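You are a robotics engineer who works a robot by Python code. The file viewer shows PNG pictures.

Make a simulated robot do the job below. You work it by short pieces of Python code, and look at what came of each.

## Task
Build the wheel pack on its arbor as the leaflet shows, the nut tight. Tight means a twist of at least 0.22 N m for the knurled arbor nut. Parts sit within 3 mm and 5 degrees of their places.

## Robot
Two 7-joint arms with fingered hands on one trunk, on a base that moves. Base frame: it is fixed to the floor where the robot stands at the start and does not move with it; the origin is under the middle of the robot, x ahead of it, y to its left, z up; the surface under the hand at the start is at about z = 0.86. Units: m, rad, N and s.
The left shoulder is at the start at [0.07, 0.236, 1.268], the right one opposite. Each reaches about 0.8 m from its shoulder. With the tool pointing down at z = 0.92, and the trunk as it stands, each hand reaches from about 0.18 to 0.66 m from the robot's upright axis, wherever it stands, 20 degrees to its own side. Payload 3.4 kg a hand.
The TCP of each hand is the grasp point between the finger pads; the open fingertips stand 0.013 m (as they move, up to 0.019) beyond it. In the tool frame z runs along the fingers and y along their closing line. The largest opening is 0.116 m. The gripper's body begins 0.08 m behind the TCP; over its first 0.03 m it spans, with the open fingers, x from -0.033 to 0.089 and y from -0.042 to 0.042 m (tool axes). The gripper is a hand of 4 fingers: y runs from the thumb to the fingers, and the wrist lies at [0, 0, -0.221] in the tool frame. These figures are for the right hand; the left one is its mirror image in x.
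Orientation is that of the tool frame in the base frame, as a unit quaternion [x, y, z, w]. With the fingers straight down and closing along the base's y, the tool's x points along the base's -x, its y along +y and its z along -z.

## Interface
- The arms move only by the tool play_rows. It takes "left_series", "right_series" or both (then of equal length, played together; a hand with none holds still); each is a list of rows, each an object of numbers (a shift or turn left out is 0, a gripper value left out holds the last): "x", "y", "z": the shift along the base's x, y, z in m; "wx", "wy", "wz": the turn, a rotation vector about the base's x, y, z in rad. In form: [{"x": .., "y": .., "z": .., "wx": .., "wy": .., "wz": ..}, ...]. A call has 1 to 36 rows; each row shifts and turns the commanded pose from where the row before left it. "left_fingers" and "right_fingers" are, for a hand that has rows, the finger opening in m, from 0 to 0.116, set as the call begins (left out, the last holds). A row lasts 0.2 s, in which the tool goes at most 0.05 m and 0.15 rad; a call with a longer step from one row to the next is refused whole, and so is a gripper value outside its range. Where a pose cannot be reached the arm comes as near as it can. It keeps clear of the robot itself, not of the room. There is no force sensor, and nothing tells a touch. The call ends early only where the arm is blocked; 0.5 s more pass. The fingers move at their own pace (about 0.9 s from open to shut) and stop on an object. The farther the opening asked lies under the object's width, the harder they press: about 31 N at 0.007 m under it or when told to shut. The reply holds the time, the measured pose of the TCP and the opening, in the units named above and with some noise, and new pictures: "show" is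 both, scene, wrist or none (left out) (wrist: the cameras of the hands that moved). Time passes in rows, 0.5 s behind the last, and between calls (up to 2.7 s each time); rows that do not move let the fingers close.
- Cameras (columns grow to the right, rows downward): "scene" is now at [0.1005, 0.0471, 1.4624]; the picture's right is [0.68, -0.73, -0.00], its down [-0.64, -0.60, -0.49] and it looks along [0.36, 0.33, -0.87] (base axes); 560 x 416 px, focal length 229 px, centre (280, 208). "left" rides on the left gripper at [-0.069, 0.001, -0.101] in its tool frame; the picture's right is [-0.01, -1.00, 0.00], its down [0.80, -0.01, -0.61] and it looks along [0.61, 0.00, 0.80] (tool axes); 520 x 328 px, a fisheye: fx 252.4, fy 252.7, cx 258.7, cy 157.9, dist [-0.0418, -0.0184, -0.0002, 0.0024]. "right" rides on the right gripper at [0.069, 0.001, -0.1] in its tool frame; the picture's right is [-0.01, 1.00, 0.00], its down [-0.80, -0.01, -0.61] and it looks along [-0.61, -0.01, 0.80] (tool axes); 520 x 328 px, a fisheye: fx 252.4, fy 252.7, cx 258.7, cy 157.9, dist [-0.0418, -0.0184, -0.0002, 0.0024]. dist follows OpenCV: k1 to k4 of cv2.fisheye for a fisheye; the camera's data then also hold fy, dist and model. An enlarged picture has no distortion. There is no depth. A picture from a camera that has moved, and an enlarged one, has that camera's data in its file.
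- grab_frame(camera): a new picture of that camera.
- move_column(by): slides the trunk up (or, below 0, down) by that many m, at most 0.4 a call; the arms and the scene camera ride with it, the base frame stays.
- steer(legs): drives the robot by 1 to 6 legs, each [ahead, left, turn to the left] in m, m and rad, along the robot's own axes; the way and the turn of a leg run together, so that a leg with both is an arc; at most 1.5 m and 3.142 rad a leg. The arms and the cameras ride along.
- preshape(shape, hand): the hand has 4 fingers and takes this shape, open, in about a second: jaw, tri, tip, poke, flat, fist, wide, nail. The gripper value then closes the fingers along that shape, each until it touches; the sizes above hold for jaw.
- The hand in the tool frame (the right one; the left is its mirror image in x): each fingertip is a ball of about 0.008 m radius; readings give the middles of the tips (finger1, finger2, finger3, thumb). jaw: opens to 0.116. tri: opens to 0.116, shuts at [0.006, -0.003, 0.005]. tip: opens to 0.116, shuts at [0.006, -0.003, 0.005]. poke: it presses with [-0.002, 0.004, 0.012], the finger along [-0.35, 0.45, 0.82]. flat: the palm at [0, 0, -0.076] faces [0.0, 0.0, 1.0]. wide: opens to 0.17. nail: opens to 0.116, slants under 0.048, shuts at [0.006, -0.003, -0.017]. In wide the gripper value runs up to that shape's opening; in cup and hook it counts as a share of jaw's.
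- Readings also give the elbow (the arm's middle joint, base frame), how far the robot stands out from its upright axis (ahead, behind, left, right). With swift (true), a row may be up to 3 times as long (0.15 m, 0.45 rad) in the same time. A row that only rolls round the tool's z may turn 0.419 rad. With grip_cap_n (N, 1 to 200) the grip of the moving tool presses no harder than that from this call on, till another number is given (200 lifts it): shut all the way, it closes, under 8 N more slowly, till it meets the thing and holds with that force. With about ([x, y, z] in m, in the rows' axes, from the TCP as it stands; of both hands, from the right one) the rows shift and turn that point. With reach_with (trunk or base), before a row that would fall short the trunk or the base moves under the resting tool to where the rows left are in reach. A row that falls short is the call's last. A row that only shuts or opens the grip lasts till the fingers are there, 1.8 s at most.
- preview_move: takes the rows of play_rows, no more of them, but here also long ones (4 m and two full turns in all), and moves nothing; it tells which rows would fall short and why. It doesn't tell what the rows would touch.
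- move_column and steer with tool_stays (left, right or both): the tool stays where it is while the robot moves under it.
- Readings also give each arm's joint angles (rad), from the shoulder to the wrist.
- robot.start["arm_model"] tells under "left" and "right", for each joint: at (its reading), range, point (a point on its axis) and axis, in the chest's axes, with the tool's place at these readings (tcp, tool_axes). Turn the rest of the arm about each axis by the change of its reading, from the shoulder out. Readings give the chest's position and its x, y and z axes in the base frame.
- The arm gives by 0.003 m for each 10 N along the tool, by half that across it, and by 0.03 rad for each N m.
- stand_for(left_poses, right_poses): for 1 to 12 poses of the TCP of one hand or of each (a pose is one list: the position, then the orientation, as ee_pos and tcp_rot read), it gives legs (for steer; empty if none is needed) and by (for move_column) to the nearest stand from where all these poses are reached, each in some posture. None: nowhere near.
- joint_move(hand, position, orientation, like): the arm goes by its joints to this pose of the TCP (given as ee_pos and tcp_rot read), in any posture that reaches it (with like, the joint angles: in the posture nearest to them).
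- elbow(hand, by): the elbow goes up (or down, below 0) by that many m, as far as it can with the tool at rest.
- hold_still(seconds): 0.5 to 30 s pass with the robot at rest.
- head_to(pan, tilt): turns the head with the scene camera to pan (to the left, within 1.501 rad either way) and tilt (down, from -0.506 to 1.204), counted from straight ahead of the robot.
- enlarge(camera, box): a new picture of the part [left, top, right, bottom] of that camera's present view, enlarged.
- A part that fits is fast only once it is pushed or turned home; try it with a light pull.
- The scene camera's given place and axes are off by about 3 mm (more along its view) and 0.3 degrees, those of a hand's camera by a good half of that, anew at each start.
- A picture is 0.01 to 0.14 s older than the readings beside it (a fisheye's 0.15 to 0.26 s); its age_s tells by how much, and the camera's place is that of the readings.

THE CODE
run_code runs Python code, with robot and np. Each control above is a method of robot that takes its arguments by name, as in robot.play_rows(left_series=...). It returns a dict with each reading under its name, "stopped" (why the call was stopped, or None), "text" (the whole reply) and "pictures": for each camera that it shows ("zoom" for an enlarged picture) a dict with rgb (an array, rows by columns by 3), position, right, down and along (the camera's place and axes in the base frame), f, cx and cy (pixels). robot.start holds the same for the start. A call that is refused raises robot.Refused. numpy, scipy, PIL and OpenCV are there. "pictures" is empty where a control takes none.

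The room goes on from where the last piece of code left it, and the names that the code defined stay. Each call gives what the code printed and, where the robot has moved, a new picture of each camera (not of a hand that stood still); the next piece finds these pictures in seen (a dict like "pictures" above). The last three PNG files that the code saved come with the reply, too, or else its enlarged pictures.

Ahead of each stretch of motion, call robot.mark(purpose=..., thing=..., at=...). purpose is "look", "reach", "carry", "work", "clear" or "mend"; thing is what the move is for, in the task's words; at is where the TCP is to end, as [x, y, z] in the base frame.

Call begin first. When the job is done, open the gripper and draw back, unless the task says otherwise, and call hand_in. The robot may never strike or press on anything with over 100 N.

Request:
begin()

```text
The code runs in /workdir/runs/start0.
t: 0.0
left_ee_pos: [0.2535, 0.3256, 1.2765]
left_tcp_rot: [0.0, 1.0, -0.001, -0.001]
left_grip_width: 0.1161
left_shape: jaw
left_fingertips: [[-0.0198, 0.0665, 0.0046], [0.019, 0.0652, 0.0052], [0.019, -0.0657, 0.0056], [-0.0195, -0.0662, 0.0047]]
left_joint angles: [0.675, 2.34, -0.044, 2.234, -0.635, 1.709, -1.134]
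left_elbow: [-0.0268, 0.4339, 1.4347]
right_ee_pos: [0.4046, 0.072, 1.2314]
right_tcp_rot: [0.0, 1.0, -0.001, 0.0]
right_grip_width: 0.1157
right_shape: jaw
right_fingertips: [[0.0194, 0.0656, 0.0054], [-0.0189, 0.0665, 0.0047], [-0.0189, -0.0661, 0.0054], [0.0189, -0.0666, 0.0048]]
right_joint angles: [1.876, 0.003, -1.328, 1.335, 1.822, -1.868, -0.162]
right_elbow: [0.3298, -0.208, 1.3588]
trunk travel left (down, up): [-0.775, 0.165]
robot x, y, heading: [-0.0006, 0.0027, 0.002]
stands out: [0.446, 0.263, 0.511, 0.292]
chest position: [0.0023, 0.0015, 1.2681]
chest axes: [[1.0, 0.0, -0.0017], [0.0, 1.0, -0.0014], [0.0017, 0.0014, 1.0]]
head pan, tilt: [0.754, 1.059]
at 0 s; pictures: scene, right, left
```

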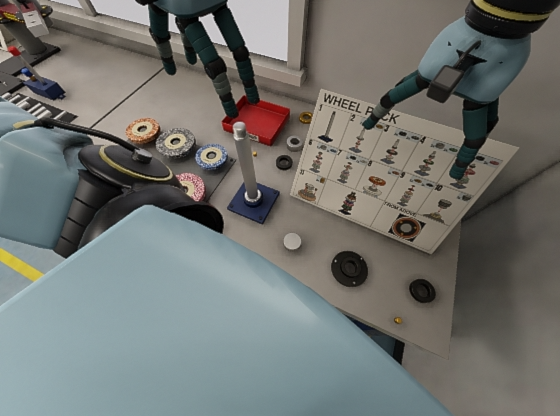

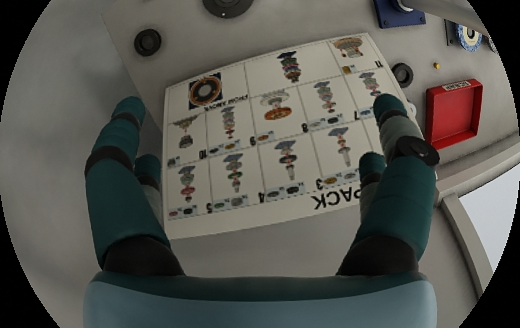

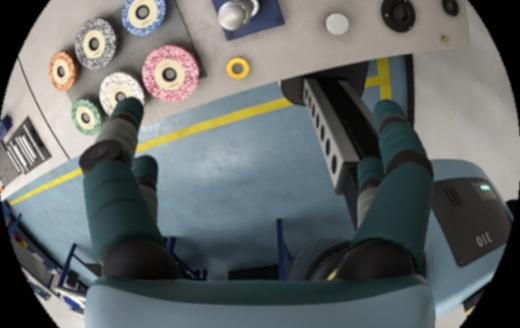

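```python
import pprint
from PIL import Image
print(robot.start.keys())
pprint.pprint(robot.start['arm_model'])
for k,v in robot.start['pictures'].items():
    print(k,{a:b for a,b in v.items() if a!='rgb'})
r=robot.enlarge(camera='scene',box=[290,80,520,260])
print(r['text'])
z=r['pictures']['zoom']
print(z['rgb'].shape,{a:b for a,b in z.items() if a!='rgb'})
```

```text
dict_keys(['stopped', 'text', 't', 'left_ee_pos', 'left_tcp_rot', 'left_grip_width', 'left_shape', 'left_fingertips', 'left_joint angles', 'left_elbow', 'right_ee_pos', 'right_tcp_rot', 'right_grip_width', 'right_shape', 'right_fingertips', 'right_joint angles', 'right_elbow', 'trunk travel left (down, up)', 'robot x, y, heading', 'stands out', 'chest position', 'chest axes', 'head pan, tilt', 'pictures', 'arm_model'])
{'left': {'at': [0.67527,
                 2.34049,
                 -0.04433,
                 2.23437,
                 -0.636,
                 1.70868,
                 -1.13516],
          'axis': [[0.0, -1.0, -0.0014],
                   [0.7795, -0.0009, 0.6265],
                   [0.4359, -0.7174, -0.5434],
                   [0.4149, 0.696, -0.586],
                   [-0.8977, 0.4182, -0.1388],
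                   [0.4219, 0.9066, 0.0027],
                   [-0.0024, -0.0018, 1.0]],
          'point': [[0.0678, 0.1674, 0.0004],
                    [0.0678, 0.2343, 0.0005],
                    [0.032, 0.2931, 0.0451],
                    [-0.0285, 0.4313, 0.1664],
                    [0.0629, 0.4074, 0.2028],
                    [0.2482, 0.3211, 0.2314],
                    [0.2483, 0.3212, 0.1764]],
          'range': [[-1.15192, 2.96706],
                    [-0.40143, 2.56563],
                    [-2.56563, 2.56563],
                    [0.03491, 2.51327],
                    [-2.86234, 2.86234],
                    [-2.00713, 2.00713],
                    [-3.00197, 3.00197]],
          'slides': [False, False, False, False, False, False, False],
          'tcp': [0.2487, 0.3215, 0.01],
          'tool_axes': [[-1.0, 0.0, -0.0024],
                        [0.0, 1.0, 0.0018],
                        [0.0024, 0.0018, -1.0]]},
 'right': {'at': [1.8764,
                  0.00314,
                  -1.32889,
                  1.33518,
                  1.8223,
                  -1.86768,
                  -0.16301],
           'axis': [[0.0, -1.0, -0.0014],
                    [0.3024, 0.0014, -0.9532],
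                    [0.9532, -0.0035, 0.3024],
                    [-0.2943, -0.2409, 0.9248],
                    [0.1549, 0.9429, 0.2949],
                    [0.9866, -0.1629, 0.0026],
                    [0.0029, 0.002, -1.0]],
           'point': [[0.0678, -0.171, 0.0],
                     [0.0678, -0.2379, -0.0001],
                     [0.146, -0.2382, 0.0247],
                     [0.3265, -0.2111, 0.0892],
                     [0.3686, -0.1261, 0.1247],
                     [0.4006, 0.0685, 0.1856],
                     [0.4007, 0.0686, 0.1306]],
           'range': [[-1.15192, 2.96706],
                     [-0.40143, 2.56563],
                     [-2.56563, 2.56563],
                     [0.03491, 2.51327],
                     [-2.86234, 2.86234],
                     [-2.00713, 2.00713],
                     [-3.00197, 3.00197]],
           'slides': [False, False, False, False, False, False, False],
           'tcp': [0.4012, 0.069, -0.0358],
           'tool_axes': [[-1.0, 0.0006, -0.0029],
                         [0.0006, 1.0, 0.002],
                         [0.0029, 0.002, -1.0]]}}
scene {'position': array([0.1005, 0.0471, 1.4624]), 'right': array([ 6.843e-01, -7.292e-01, -1.000e-04]), 'down': array([-0.6368, -0.5975, -0.4874]), 'along': array([ 0.3553,  0.3336, -0.8732]), 'f': 228.8, 'cx': 280.0, 'cy': 208.0, 'age_s': 0.044}
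right {'position': array([0.3374, 0.0745, 1.3299]), 'right': array([ 9.3e-03,  1.0e+00, -4.0e-04]), 'down': array([ 0.7959, -0.0072,  0.6054]), 'along': array([ 0.6054, -0.0059, -0.7959]), 'f': 252.4, 'cx': 258.7, 'cy': 157.9, 'fy': 252.7, 'dist': array([-0.0418, -0.0184, -0.0002,  0.0024]), 'model': 'fisheye', 'age_s': 0.235}
left {'position': array([0.323 , 0.3253, 1.3767]), 'right': array([ 0.0089, -1.    ,  0.0026]), 'down': array([-0.7935, -0.0054,  0.6086]), 'along': array([-0.6084, -0.0075, -0.7936]), 'f': 252.4, 'cx': 258.7, 'cy': 157.9, 'fy': 252.7, 'dist': array([-0.0418, -0.0184, -0.0002,  0.0024]), 'model': 'fisheye', 'age_s': 0.165}
2.31 times; it has an f, cx and cy of its own
(416, 560, 3) {'position': array([0.1005, 0.0471, 1.4624]), 'right': array([ 6.843e-01, -7.292e-01, -1.000e-04]), 'down': array([-0.6368, -0.5975, -0.4874]), 'along': array([ 0.3553,  0.3336, -0.8732]), 'f': 528.7, 'cx': -8.9, 'cy': 295.8, 'age_s': 0.044}
at 0 s; pictures: 002_zoom.png
```

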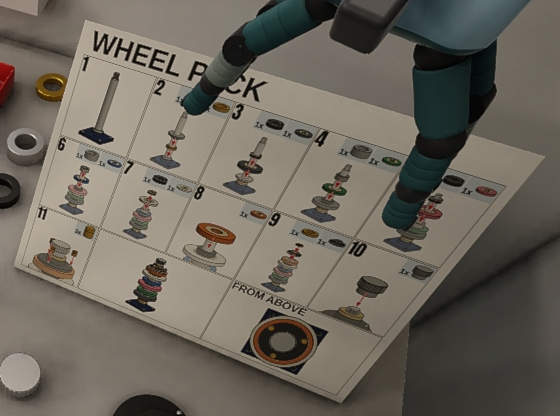

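```python
def zoom(cam,box,name=None,rot=0,scale=2):
    r=robot.enlarge(camera=cam,box=box)
    z=r['pictures']['zoom']
    im=Image.fromarray(z['rgb'])
    if scale!=1: im=im.resize((im.width*scale,im.height*scale),Image.LANCZOS)
    if rot: im=im.rotate(rot,expand=True)
    if name: im.save(name)
    return z
a=zoom('scene',[305,95,395,165],'a.png')
b=zoom('scene',[380,115,500,205],'b.png')
c=zoom('scene',[295,135,385,205],'c.png')
```

```text
at 0 s; pictures: a.png, b.png, c.png
```

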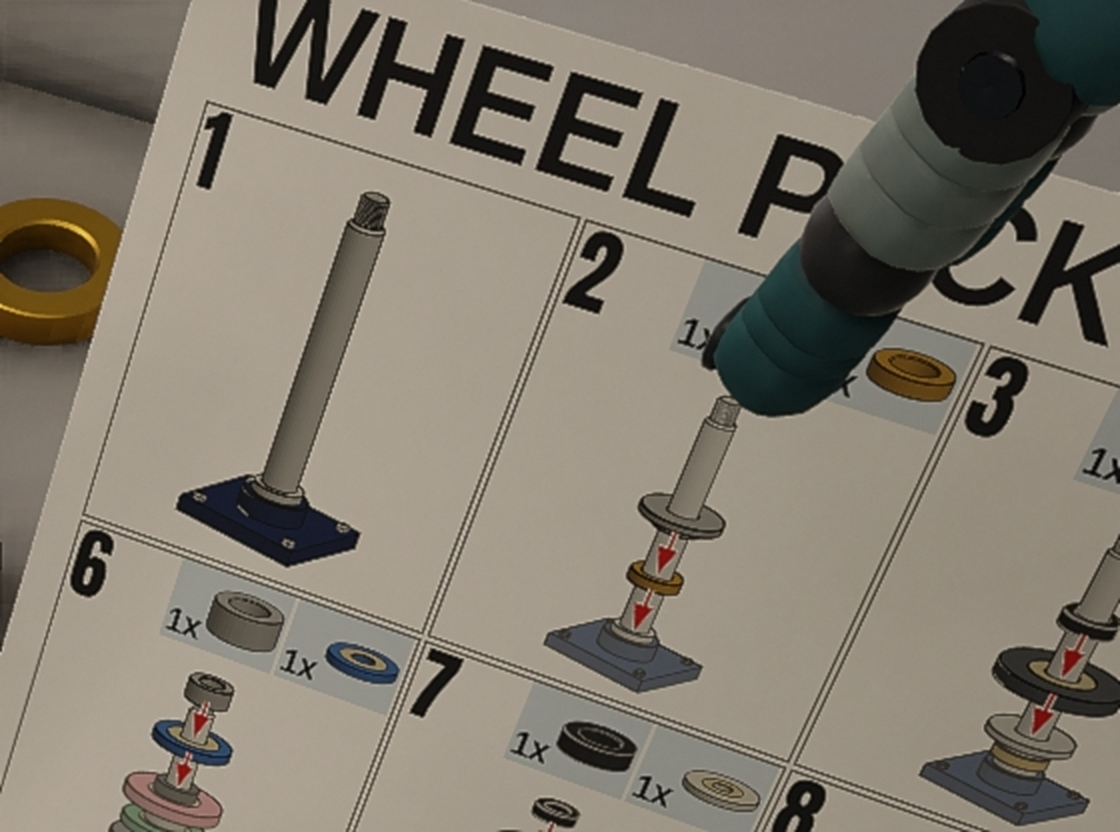

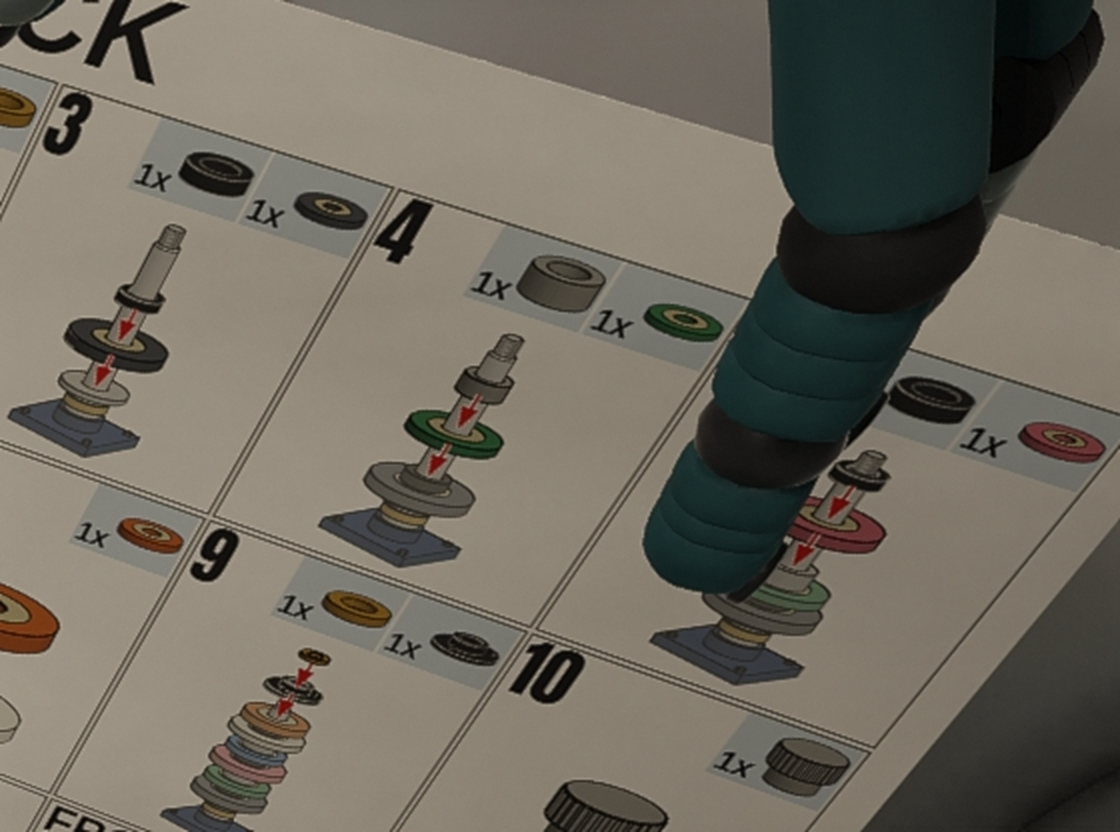

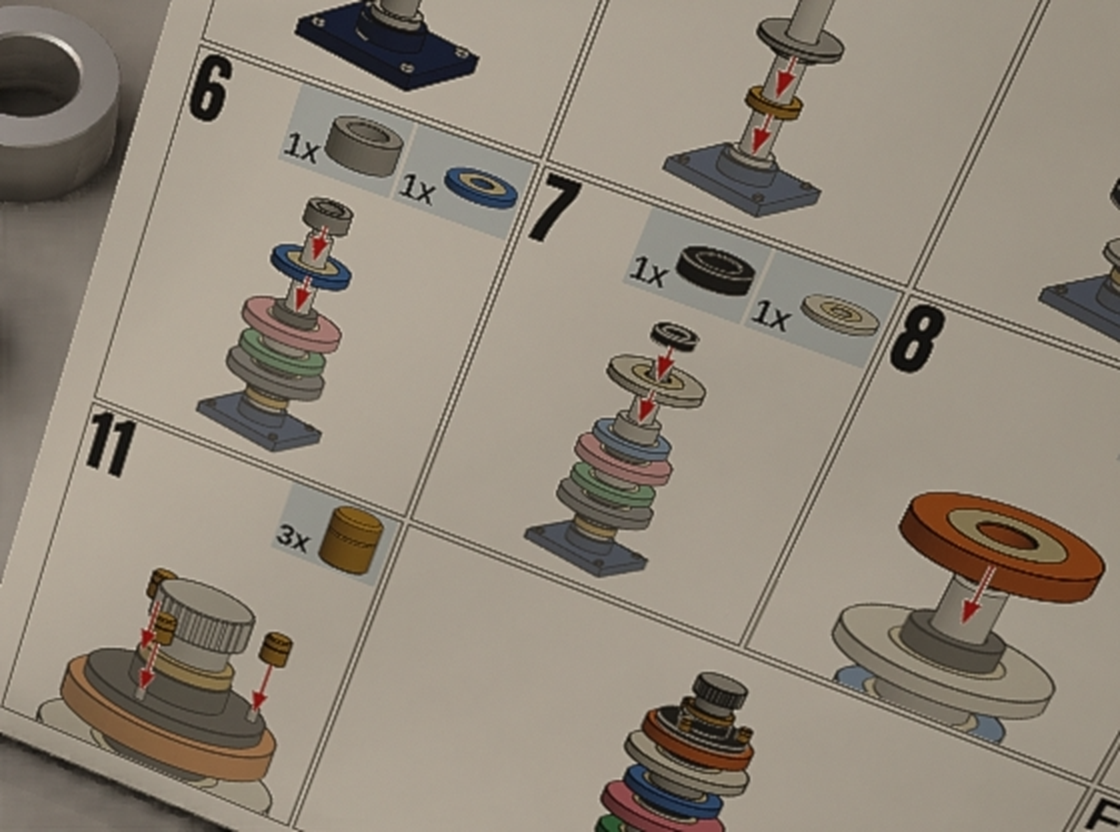

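```python
a=zoom('right',[160,150,270,220],'a.png',180)
b=zoom('right',[260,125,370,205],'b.png',180)
c=zoom('right',[160,65,280,155],'c.png',180)
```

```text
at 0 s; pictures: a.png, b.png, c.png
```

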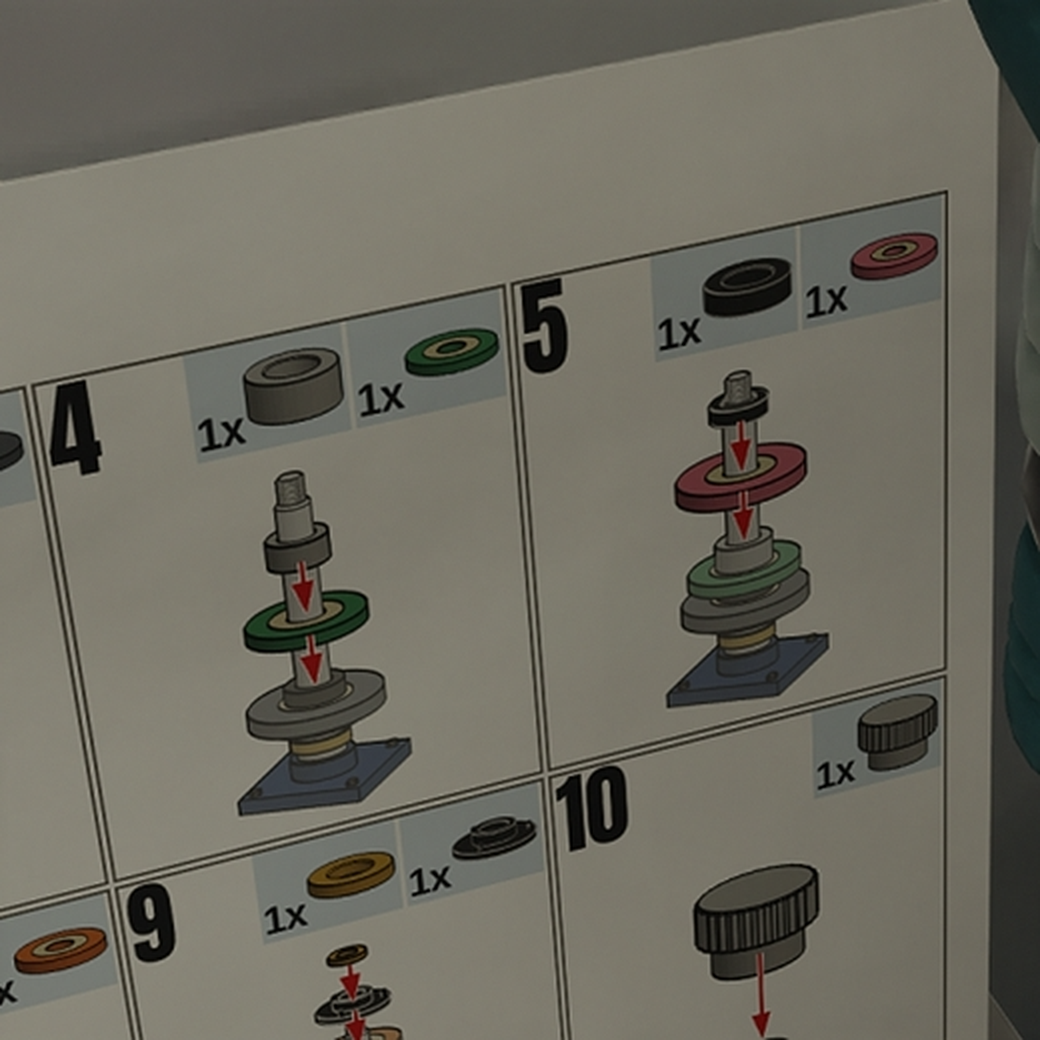

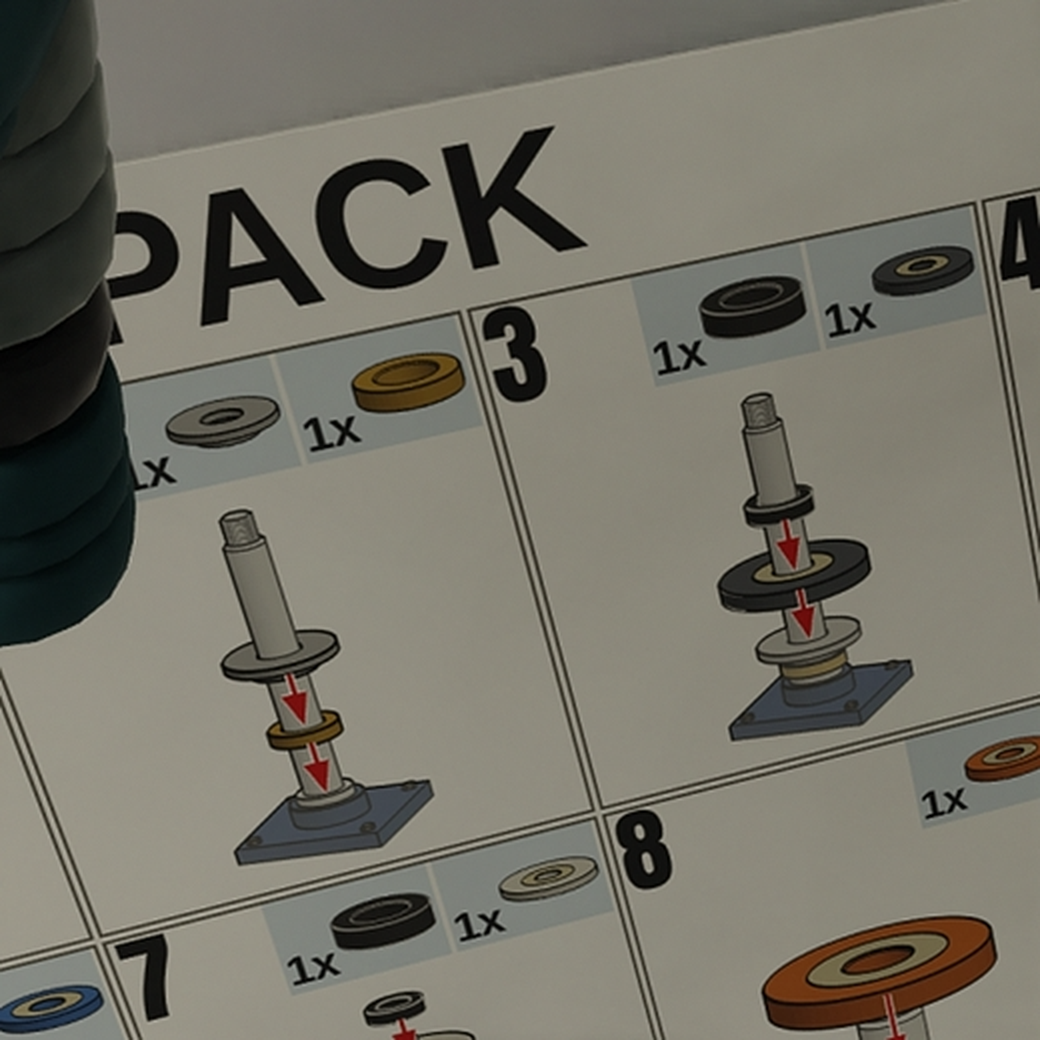

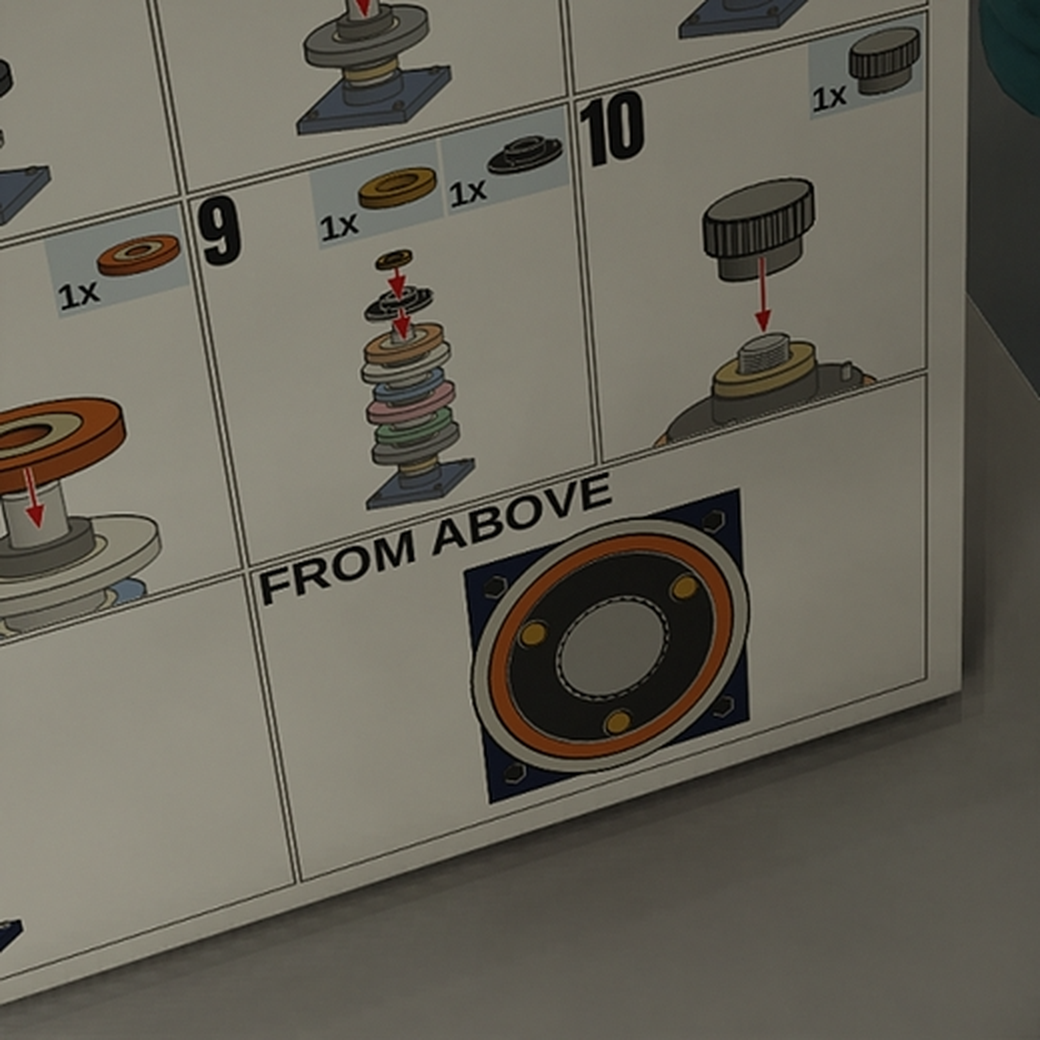

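```python
a=zoom('right',[255,30,335,105],'a.png',180)
b=zoom('scene',[215,85,325,185],'b.png')
c=zoom('scene',[115,110,245,210],'c.png')
```

```text
at 0 s; pictures: a.png, b.png, c.png
```

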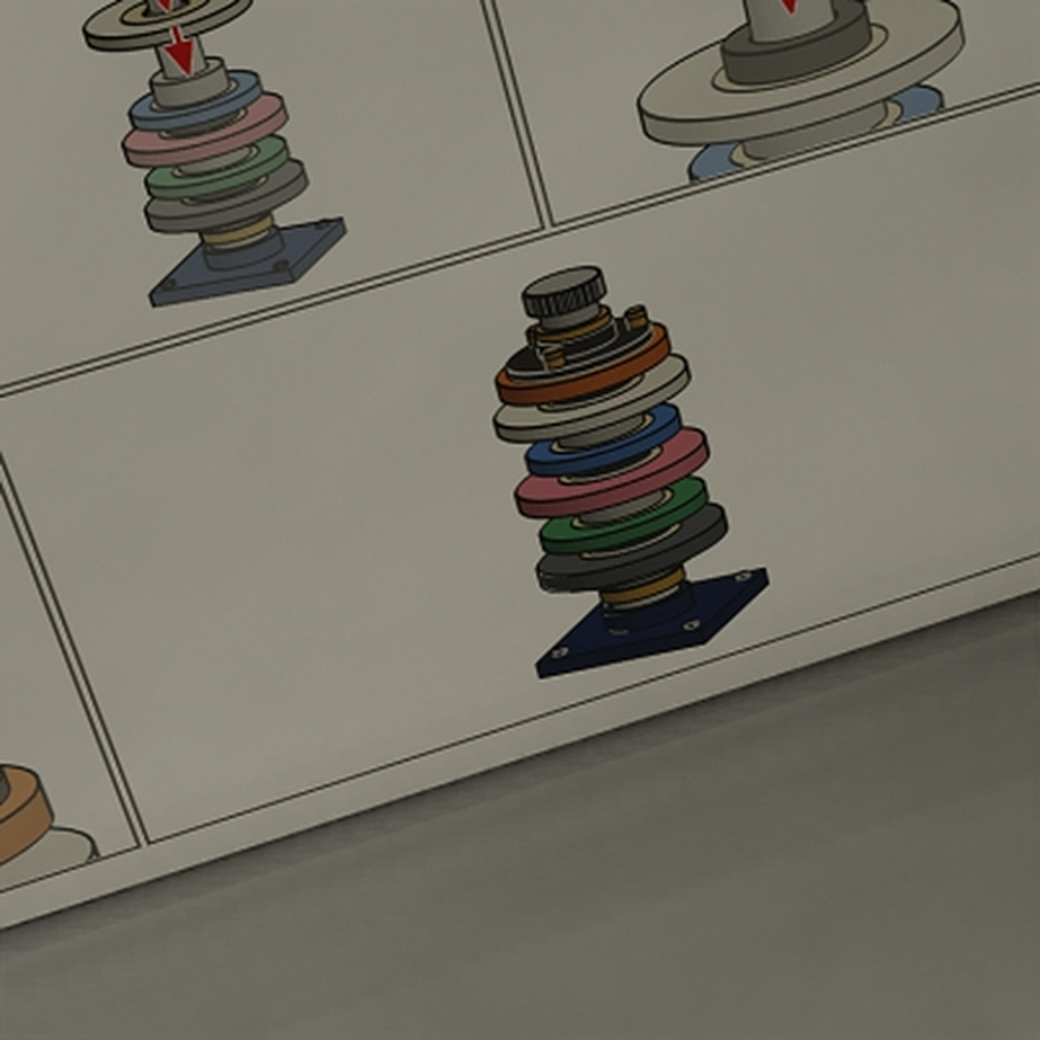

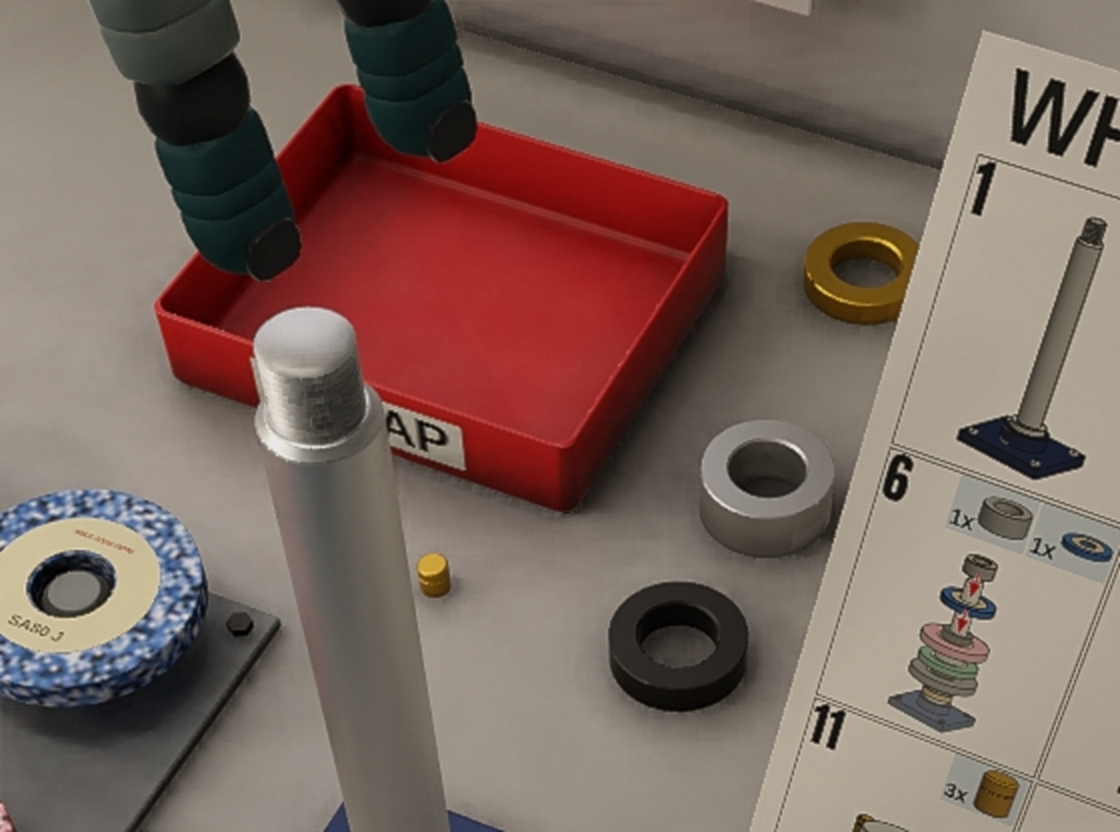

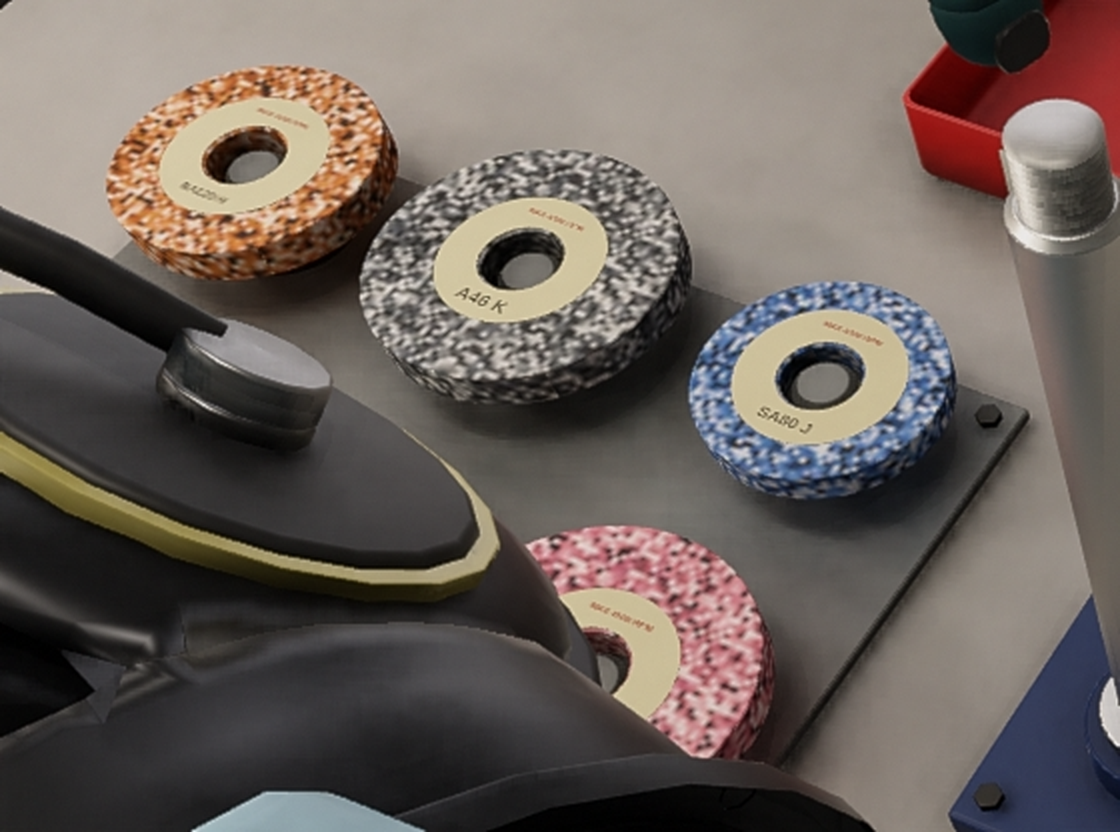

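```python
a=zoom('scene',[270,220,450,340],'a.png')
b=zoom('left',[35,0,275,150],'b.png')
c=zoom('right',[360,0,510,160],'c.png',180)
```

```text
at 0 s; pictures: a.png, b.png, c.png
```

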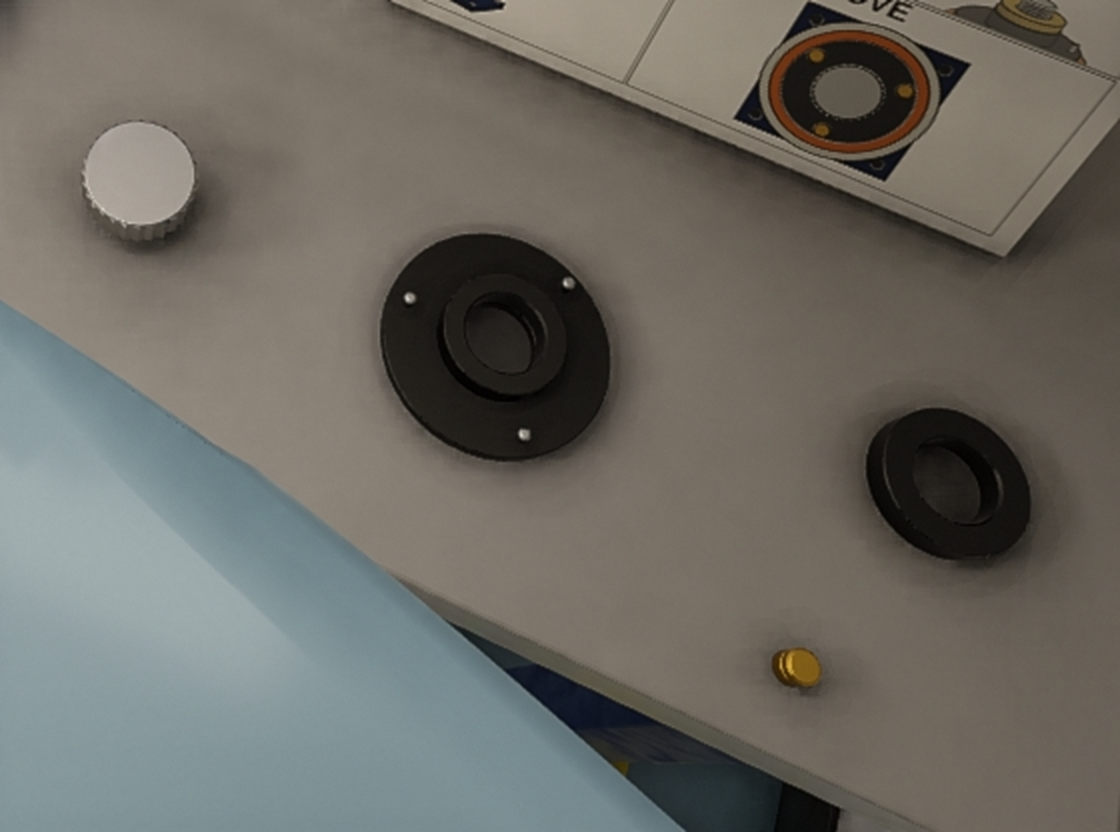

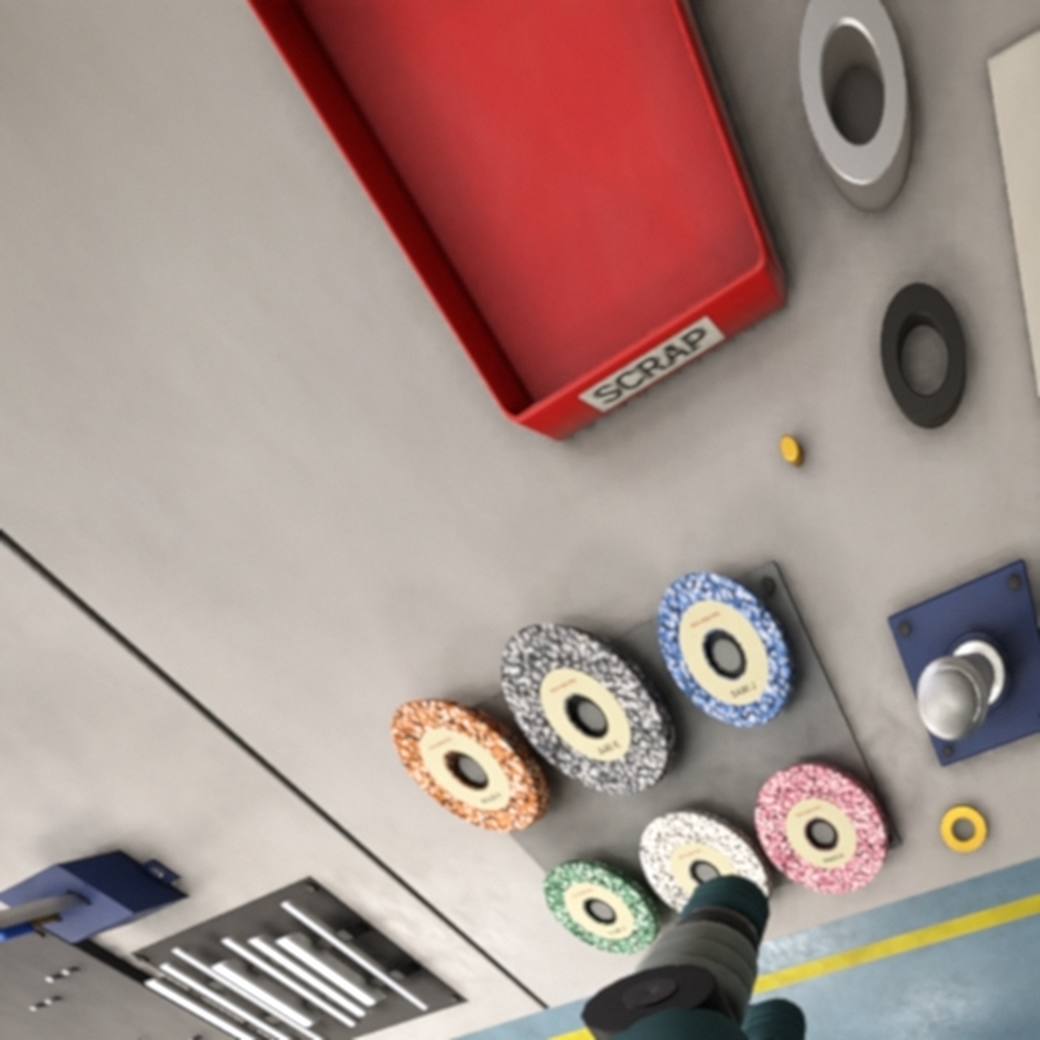

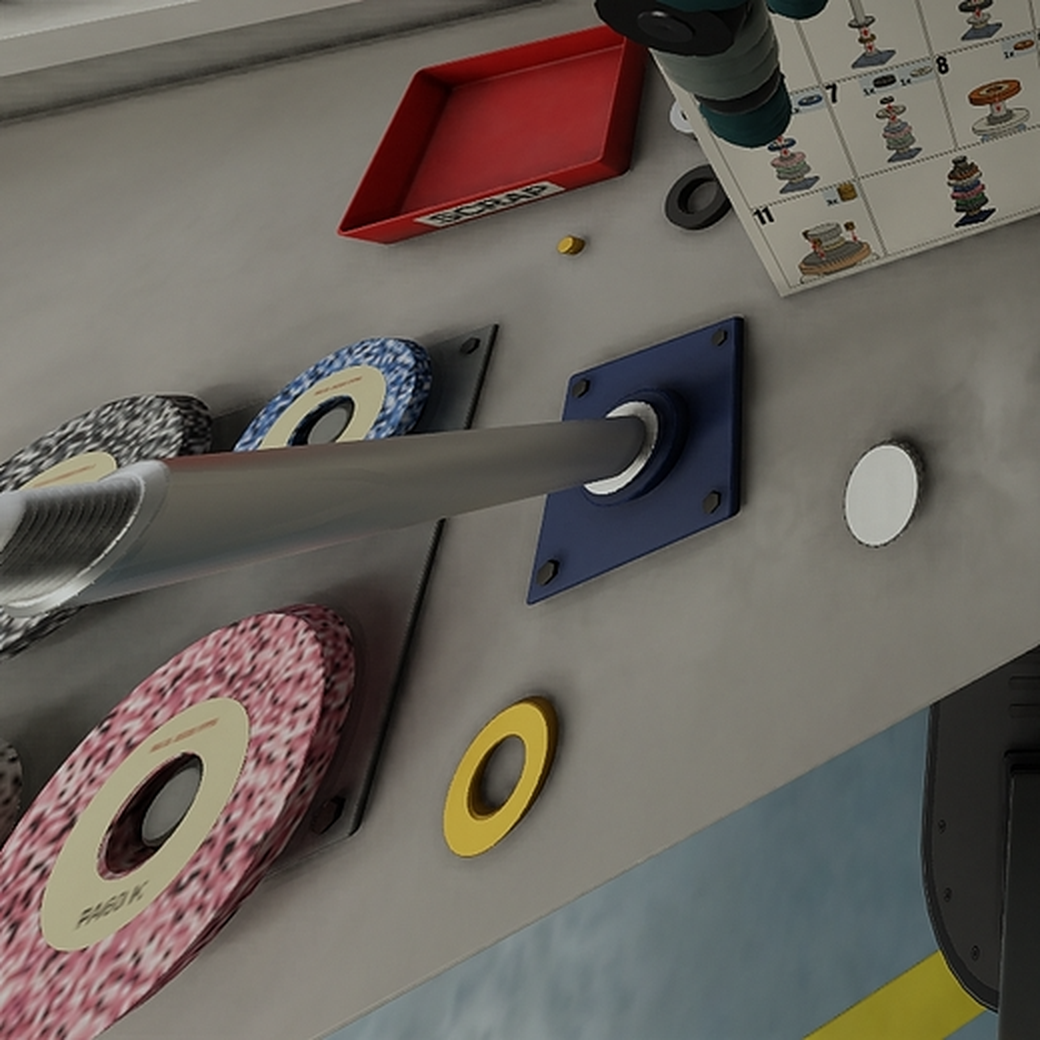

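```python
import cv2
from scipy.spatial.transform import Rotation as Rot
from PIL import ImageDraw
def isfish(c): return c.get('model')=='fisheye'
def ray(c,u,v):
    x=(u-c['cx'])/c['f']; y=(v-c['cy'])/c.get('fy',c['f'])
    if isfish(c):
        td=np.hypot(x,y); th=td; k=c['dist']
        for i in range(30):
            th=td/(1+k[0]*th**2+k[1]*th**4+k[2]*th**6+k[3]*th**8)
        s=np.sin(th)/max(td,1e-9)
        d=x*s*np.array(c['right'])+y*s*np.array(c['down'])+np.cos(th)*np.array(c['along'])
    else:
        d=x*np.array(c['right'])+y*np.array(c['down'])+np.array(c['along'])
    return d/np.linalg.norm(d)
def onz(c,u,v,z):
    d=ray(c,u,v); p=np.array(c['position']); return p+d*(z-p[2])/d[2]
def proj(c,P):
    P=np.asarray(P,float)-np.array(c['position'])
    X=P@np.array(c['right']);Y=P@np.array(c['down']);Z=P@np.array(c['along'])
    if isfish(c):
        r=np.hypot(X,Y); th=np.arctan2(r,Z);k=c['dist']
        td=th*(1+k[0]*th**2+k[1]*th**4+k[2]*th**6+k[3]*th**8)
        s=td/np.maximum(r,1e-9)
        return np.stack([c['cx']+c['f']*X*s,c['cy']+c['fy']*Y*s],-1)
    Z=np.where(Z>1e-4,Z,1e-4)
    return np.stack([c['cx']+c['f']*X/Z,c['cy']+c.get('fy',c['f'])*Y/Z],-1)
def tri(*obs):
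    A=np.zeros((3,3));b=np.zeros(3)
    for c,u,v in obs:
        d=ray(c,u,v);M=np.eye(3)-np.outer(d,d);A+=M;b+=M@np.array(c['position'])
    P=np.linalg.solve(A,b)
    return P,[float(np.linalg.norm(np.cross(P-np.array(c['position']),ray(c,u,v)))) for c,u,v in obs]
def ortho(c,z,x0,x1,y0,y1,res=0.001,grid=0.05,name=None):
    xs=np.arange(x1,x0,-res);ys=np.arange(y1,y0,-res)
    X,Y=np.meshgrid(xs,ys,indexing='ij')
    uv=proj(c,np.stack([X,Y,np.full_like(X,z)],-1)).astype(np.float32)
    im=cv2.remap(c['rgb'],uv[...,0],uv[...,1],cv2.INTER_CUBIC)
    im=Image.fromarray(im);d=ImageDraw.Draw(im)
    if grid:
        for x in np.arange(np.ceil(x0/grid)*grid,x1,grid):
            r=(x1-x)/res; d.line([(0,r),(12,r)],fill=(0,255,255)); d.text((14,r-5),'%.3f'%x,fill=(0,255,255))
            for y in np.arange(np.ceil(y0/grid)*grid,y1,grid):
                q=(y1-y)/res; d.line([(q-3,r),(q+3,r)],fill=(0,255,255)); d.line([(q,r-3),(q,r+3)],fill=(0,255,255))
        for y in np.arange(np.ceil(y0/grid)*grid,y1,grid):
            q=(y1-y)/res; d.text((q-12,2),'%.3f'%y,fill=(0,255,255))
    if name: im.save(name)
    return im
S0=robot.start['pictures']
ortho(S0['scene'],0.86,0.05,0.85,-0.3,0.8,name='a.png')
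ortho(S0['right'],0.86,0.05,0.85,-0.3,0.8,name='b.png')
ortho(S0['left'],0.86,0.05,0.85,-0.3,0.8,name='c.png')
```

```text
at 0 s; pictures: a.png, b.png, c.png
```

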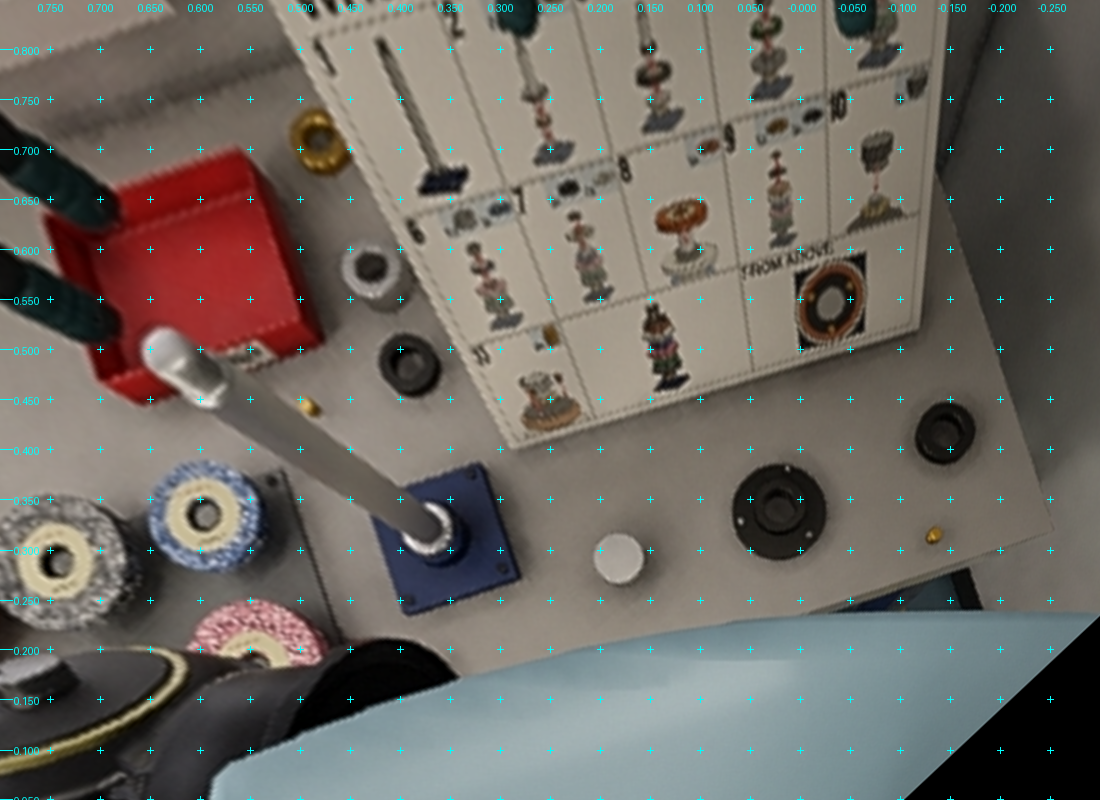

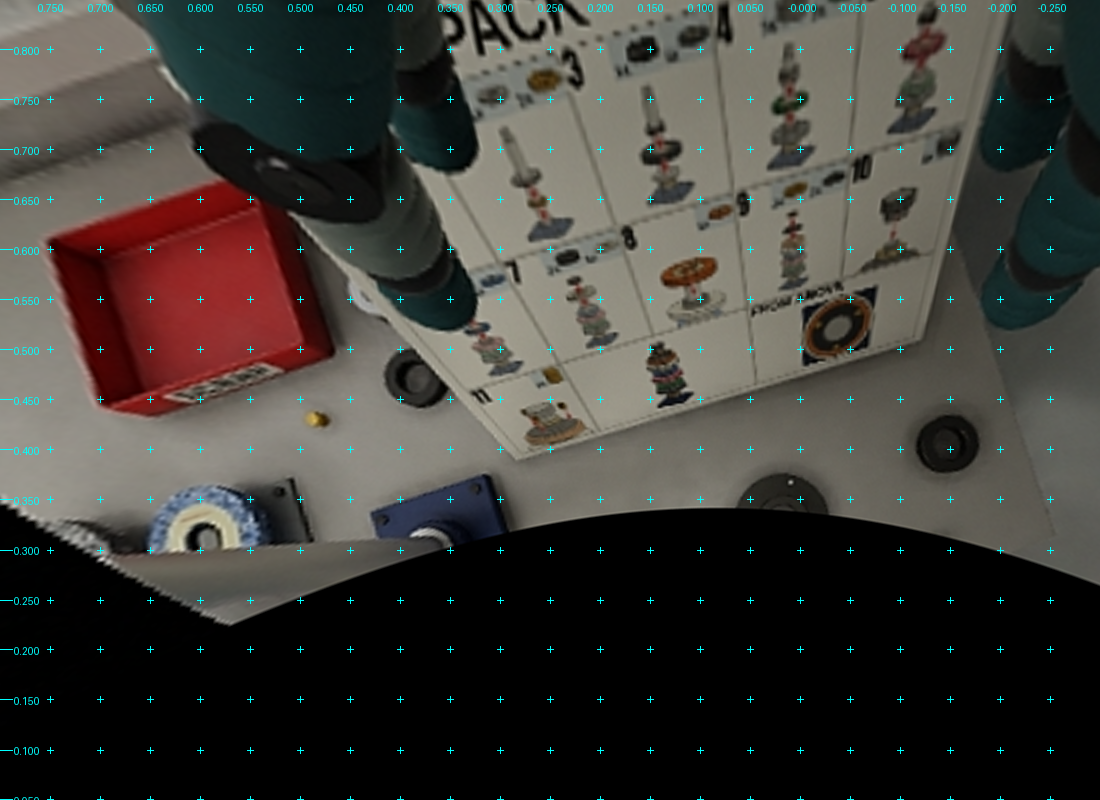

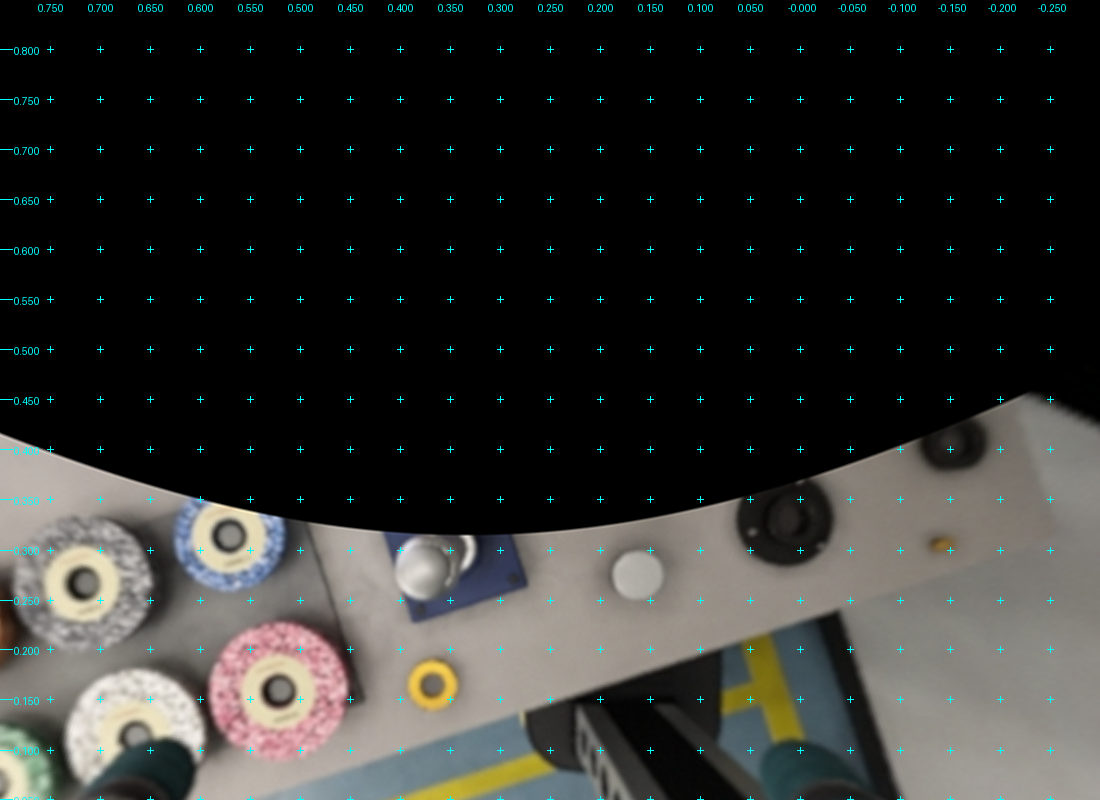

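```python
def zz(cam,box,name=None,scale=2,grid=True):
    z=robot.enlarge(camera=cam,box=[float(b) for b in box])['pictures']['zoom']
    if name: show(z,name,scale)
    return z
def show(z,name,scale=2,pts=None,curves=None,crop=None,gain=1.0):
    rgb=z['rgb']
    if gain!=1.0: rgb=(255*(rgb/255.)**(1/gain)).astype(np.uint8)
    im=Image.fromarray(rgb).resize((rgb.shape[1]*scale,rgb.shape[0]*scale),Image.BICUBIC)
    d=ImageDraw.Draw(im)
    for u in range(0,rgb.shape[1],50):
        d.line([(u*scale,0),(u*scale,8)],fill=(0,255,255)); d.text((u*scale+2,8),str(u),fill=(0,255,255))
    for v in range(0,rgb.shape[0],50):
        d.line([(0,v*scale),(8,v*scale)],fill=(0,255,255)); d.text((10,v*scale-4),str(v),fill=(0,255,255))
    if pts is not None:
        for P in pts:
            u,v=proj(z,P)*scale; d.line([(u-5,v),(u+5,v)],fill=(0,255,0)); d.line([(u,v-5),(u,v+5)],fill=(0,255,0))
    if curves is not None:
        for C in curves:
            for u,v in proj(z,C)*scale: d.ellipse([u-0.8,v-0.8,u+0.8,v+0.8],fill=(0,255,0))
    if crop: im=im.crop([c*scale for c in crop])
    im.save(name)
A_s=zz('scene',[205,115,325,260],'a.png')
A_l=zz('left',[200,0,360,90],'b.png')
A_r=zz('right',[365,0,465,85],'c.png')
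for z in (A_s,A_l,A_r): print({a:b for a,b in z.items() if a!='rgb'})
```

```text
{'position': array([0.1005, 0.0471, 1.4624]), 'right': array([ 6.843e-01, -7.292e-01, -1.000e-04]), 'down': array([-0.6368, -0.5975, -0.4874]), 'along': array([ 0.3553,  0.3336, -0.8732]), 'f': 656.4, 'cx': 323.0, 'cy': 266.8, 'age_s': 0.044}
{'position': array([0.323 , 0.3253, 1.3767]), 'right': array([ 0.0089, -1.    ,  0.0026]), 'down': array([-0.7935, -0.0054,  0.6086]), 'along': array([-0.6084, -0.0075, -0.7936]), 'f': 647.1, 'cx': 183.4, 'cy': 611.4, 'age_s': 0.165}
{'position': array([0.3374, 0.0745, 1.3299]), 'right': array([ 9.3e-03,  1.0e+00, -4.0e-04]), 'down': array([ 0.7959, -0.0072,  0.6054]), 'along': array([ 0.6054, -0.0059, -0.7959]), 'f': 456.9, 'cx': -214.5, 'cy': 614.0, 'age_s': 0.235}
at 0 s; pictures: a.png, b.png, c.png
```

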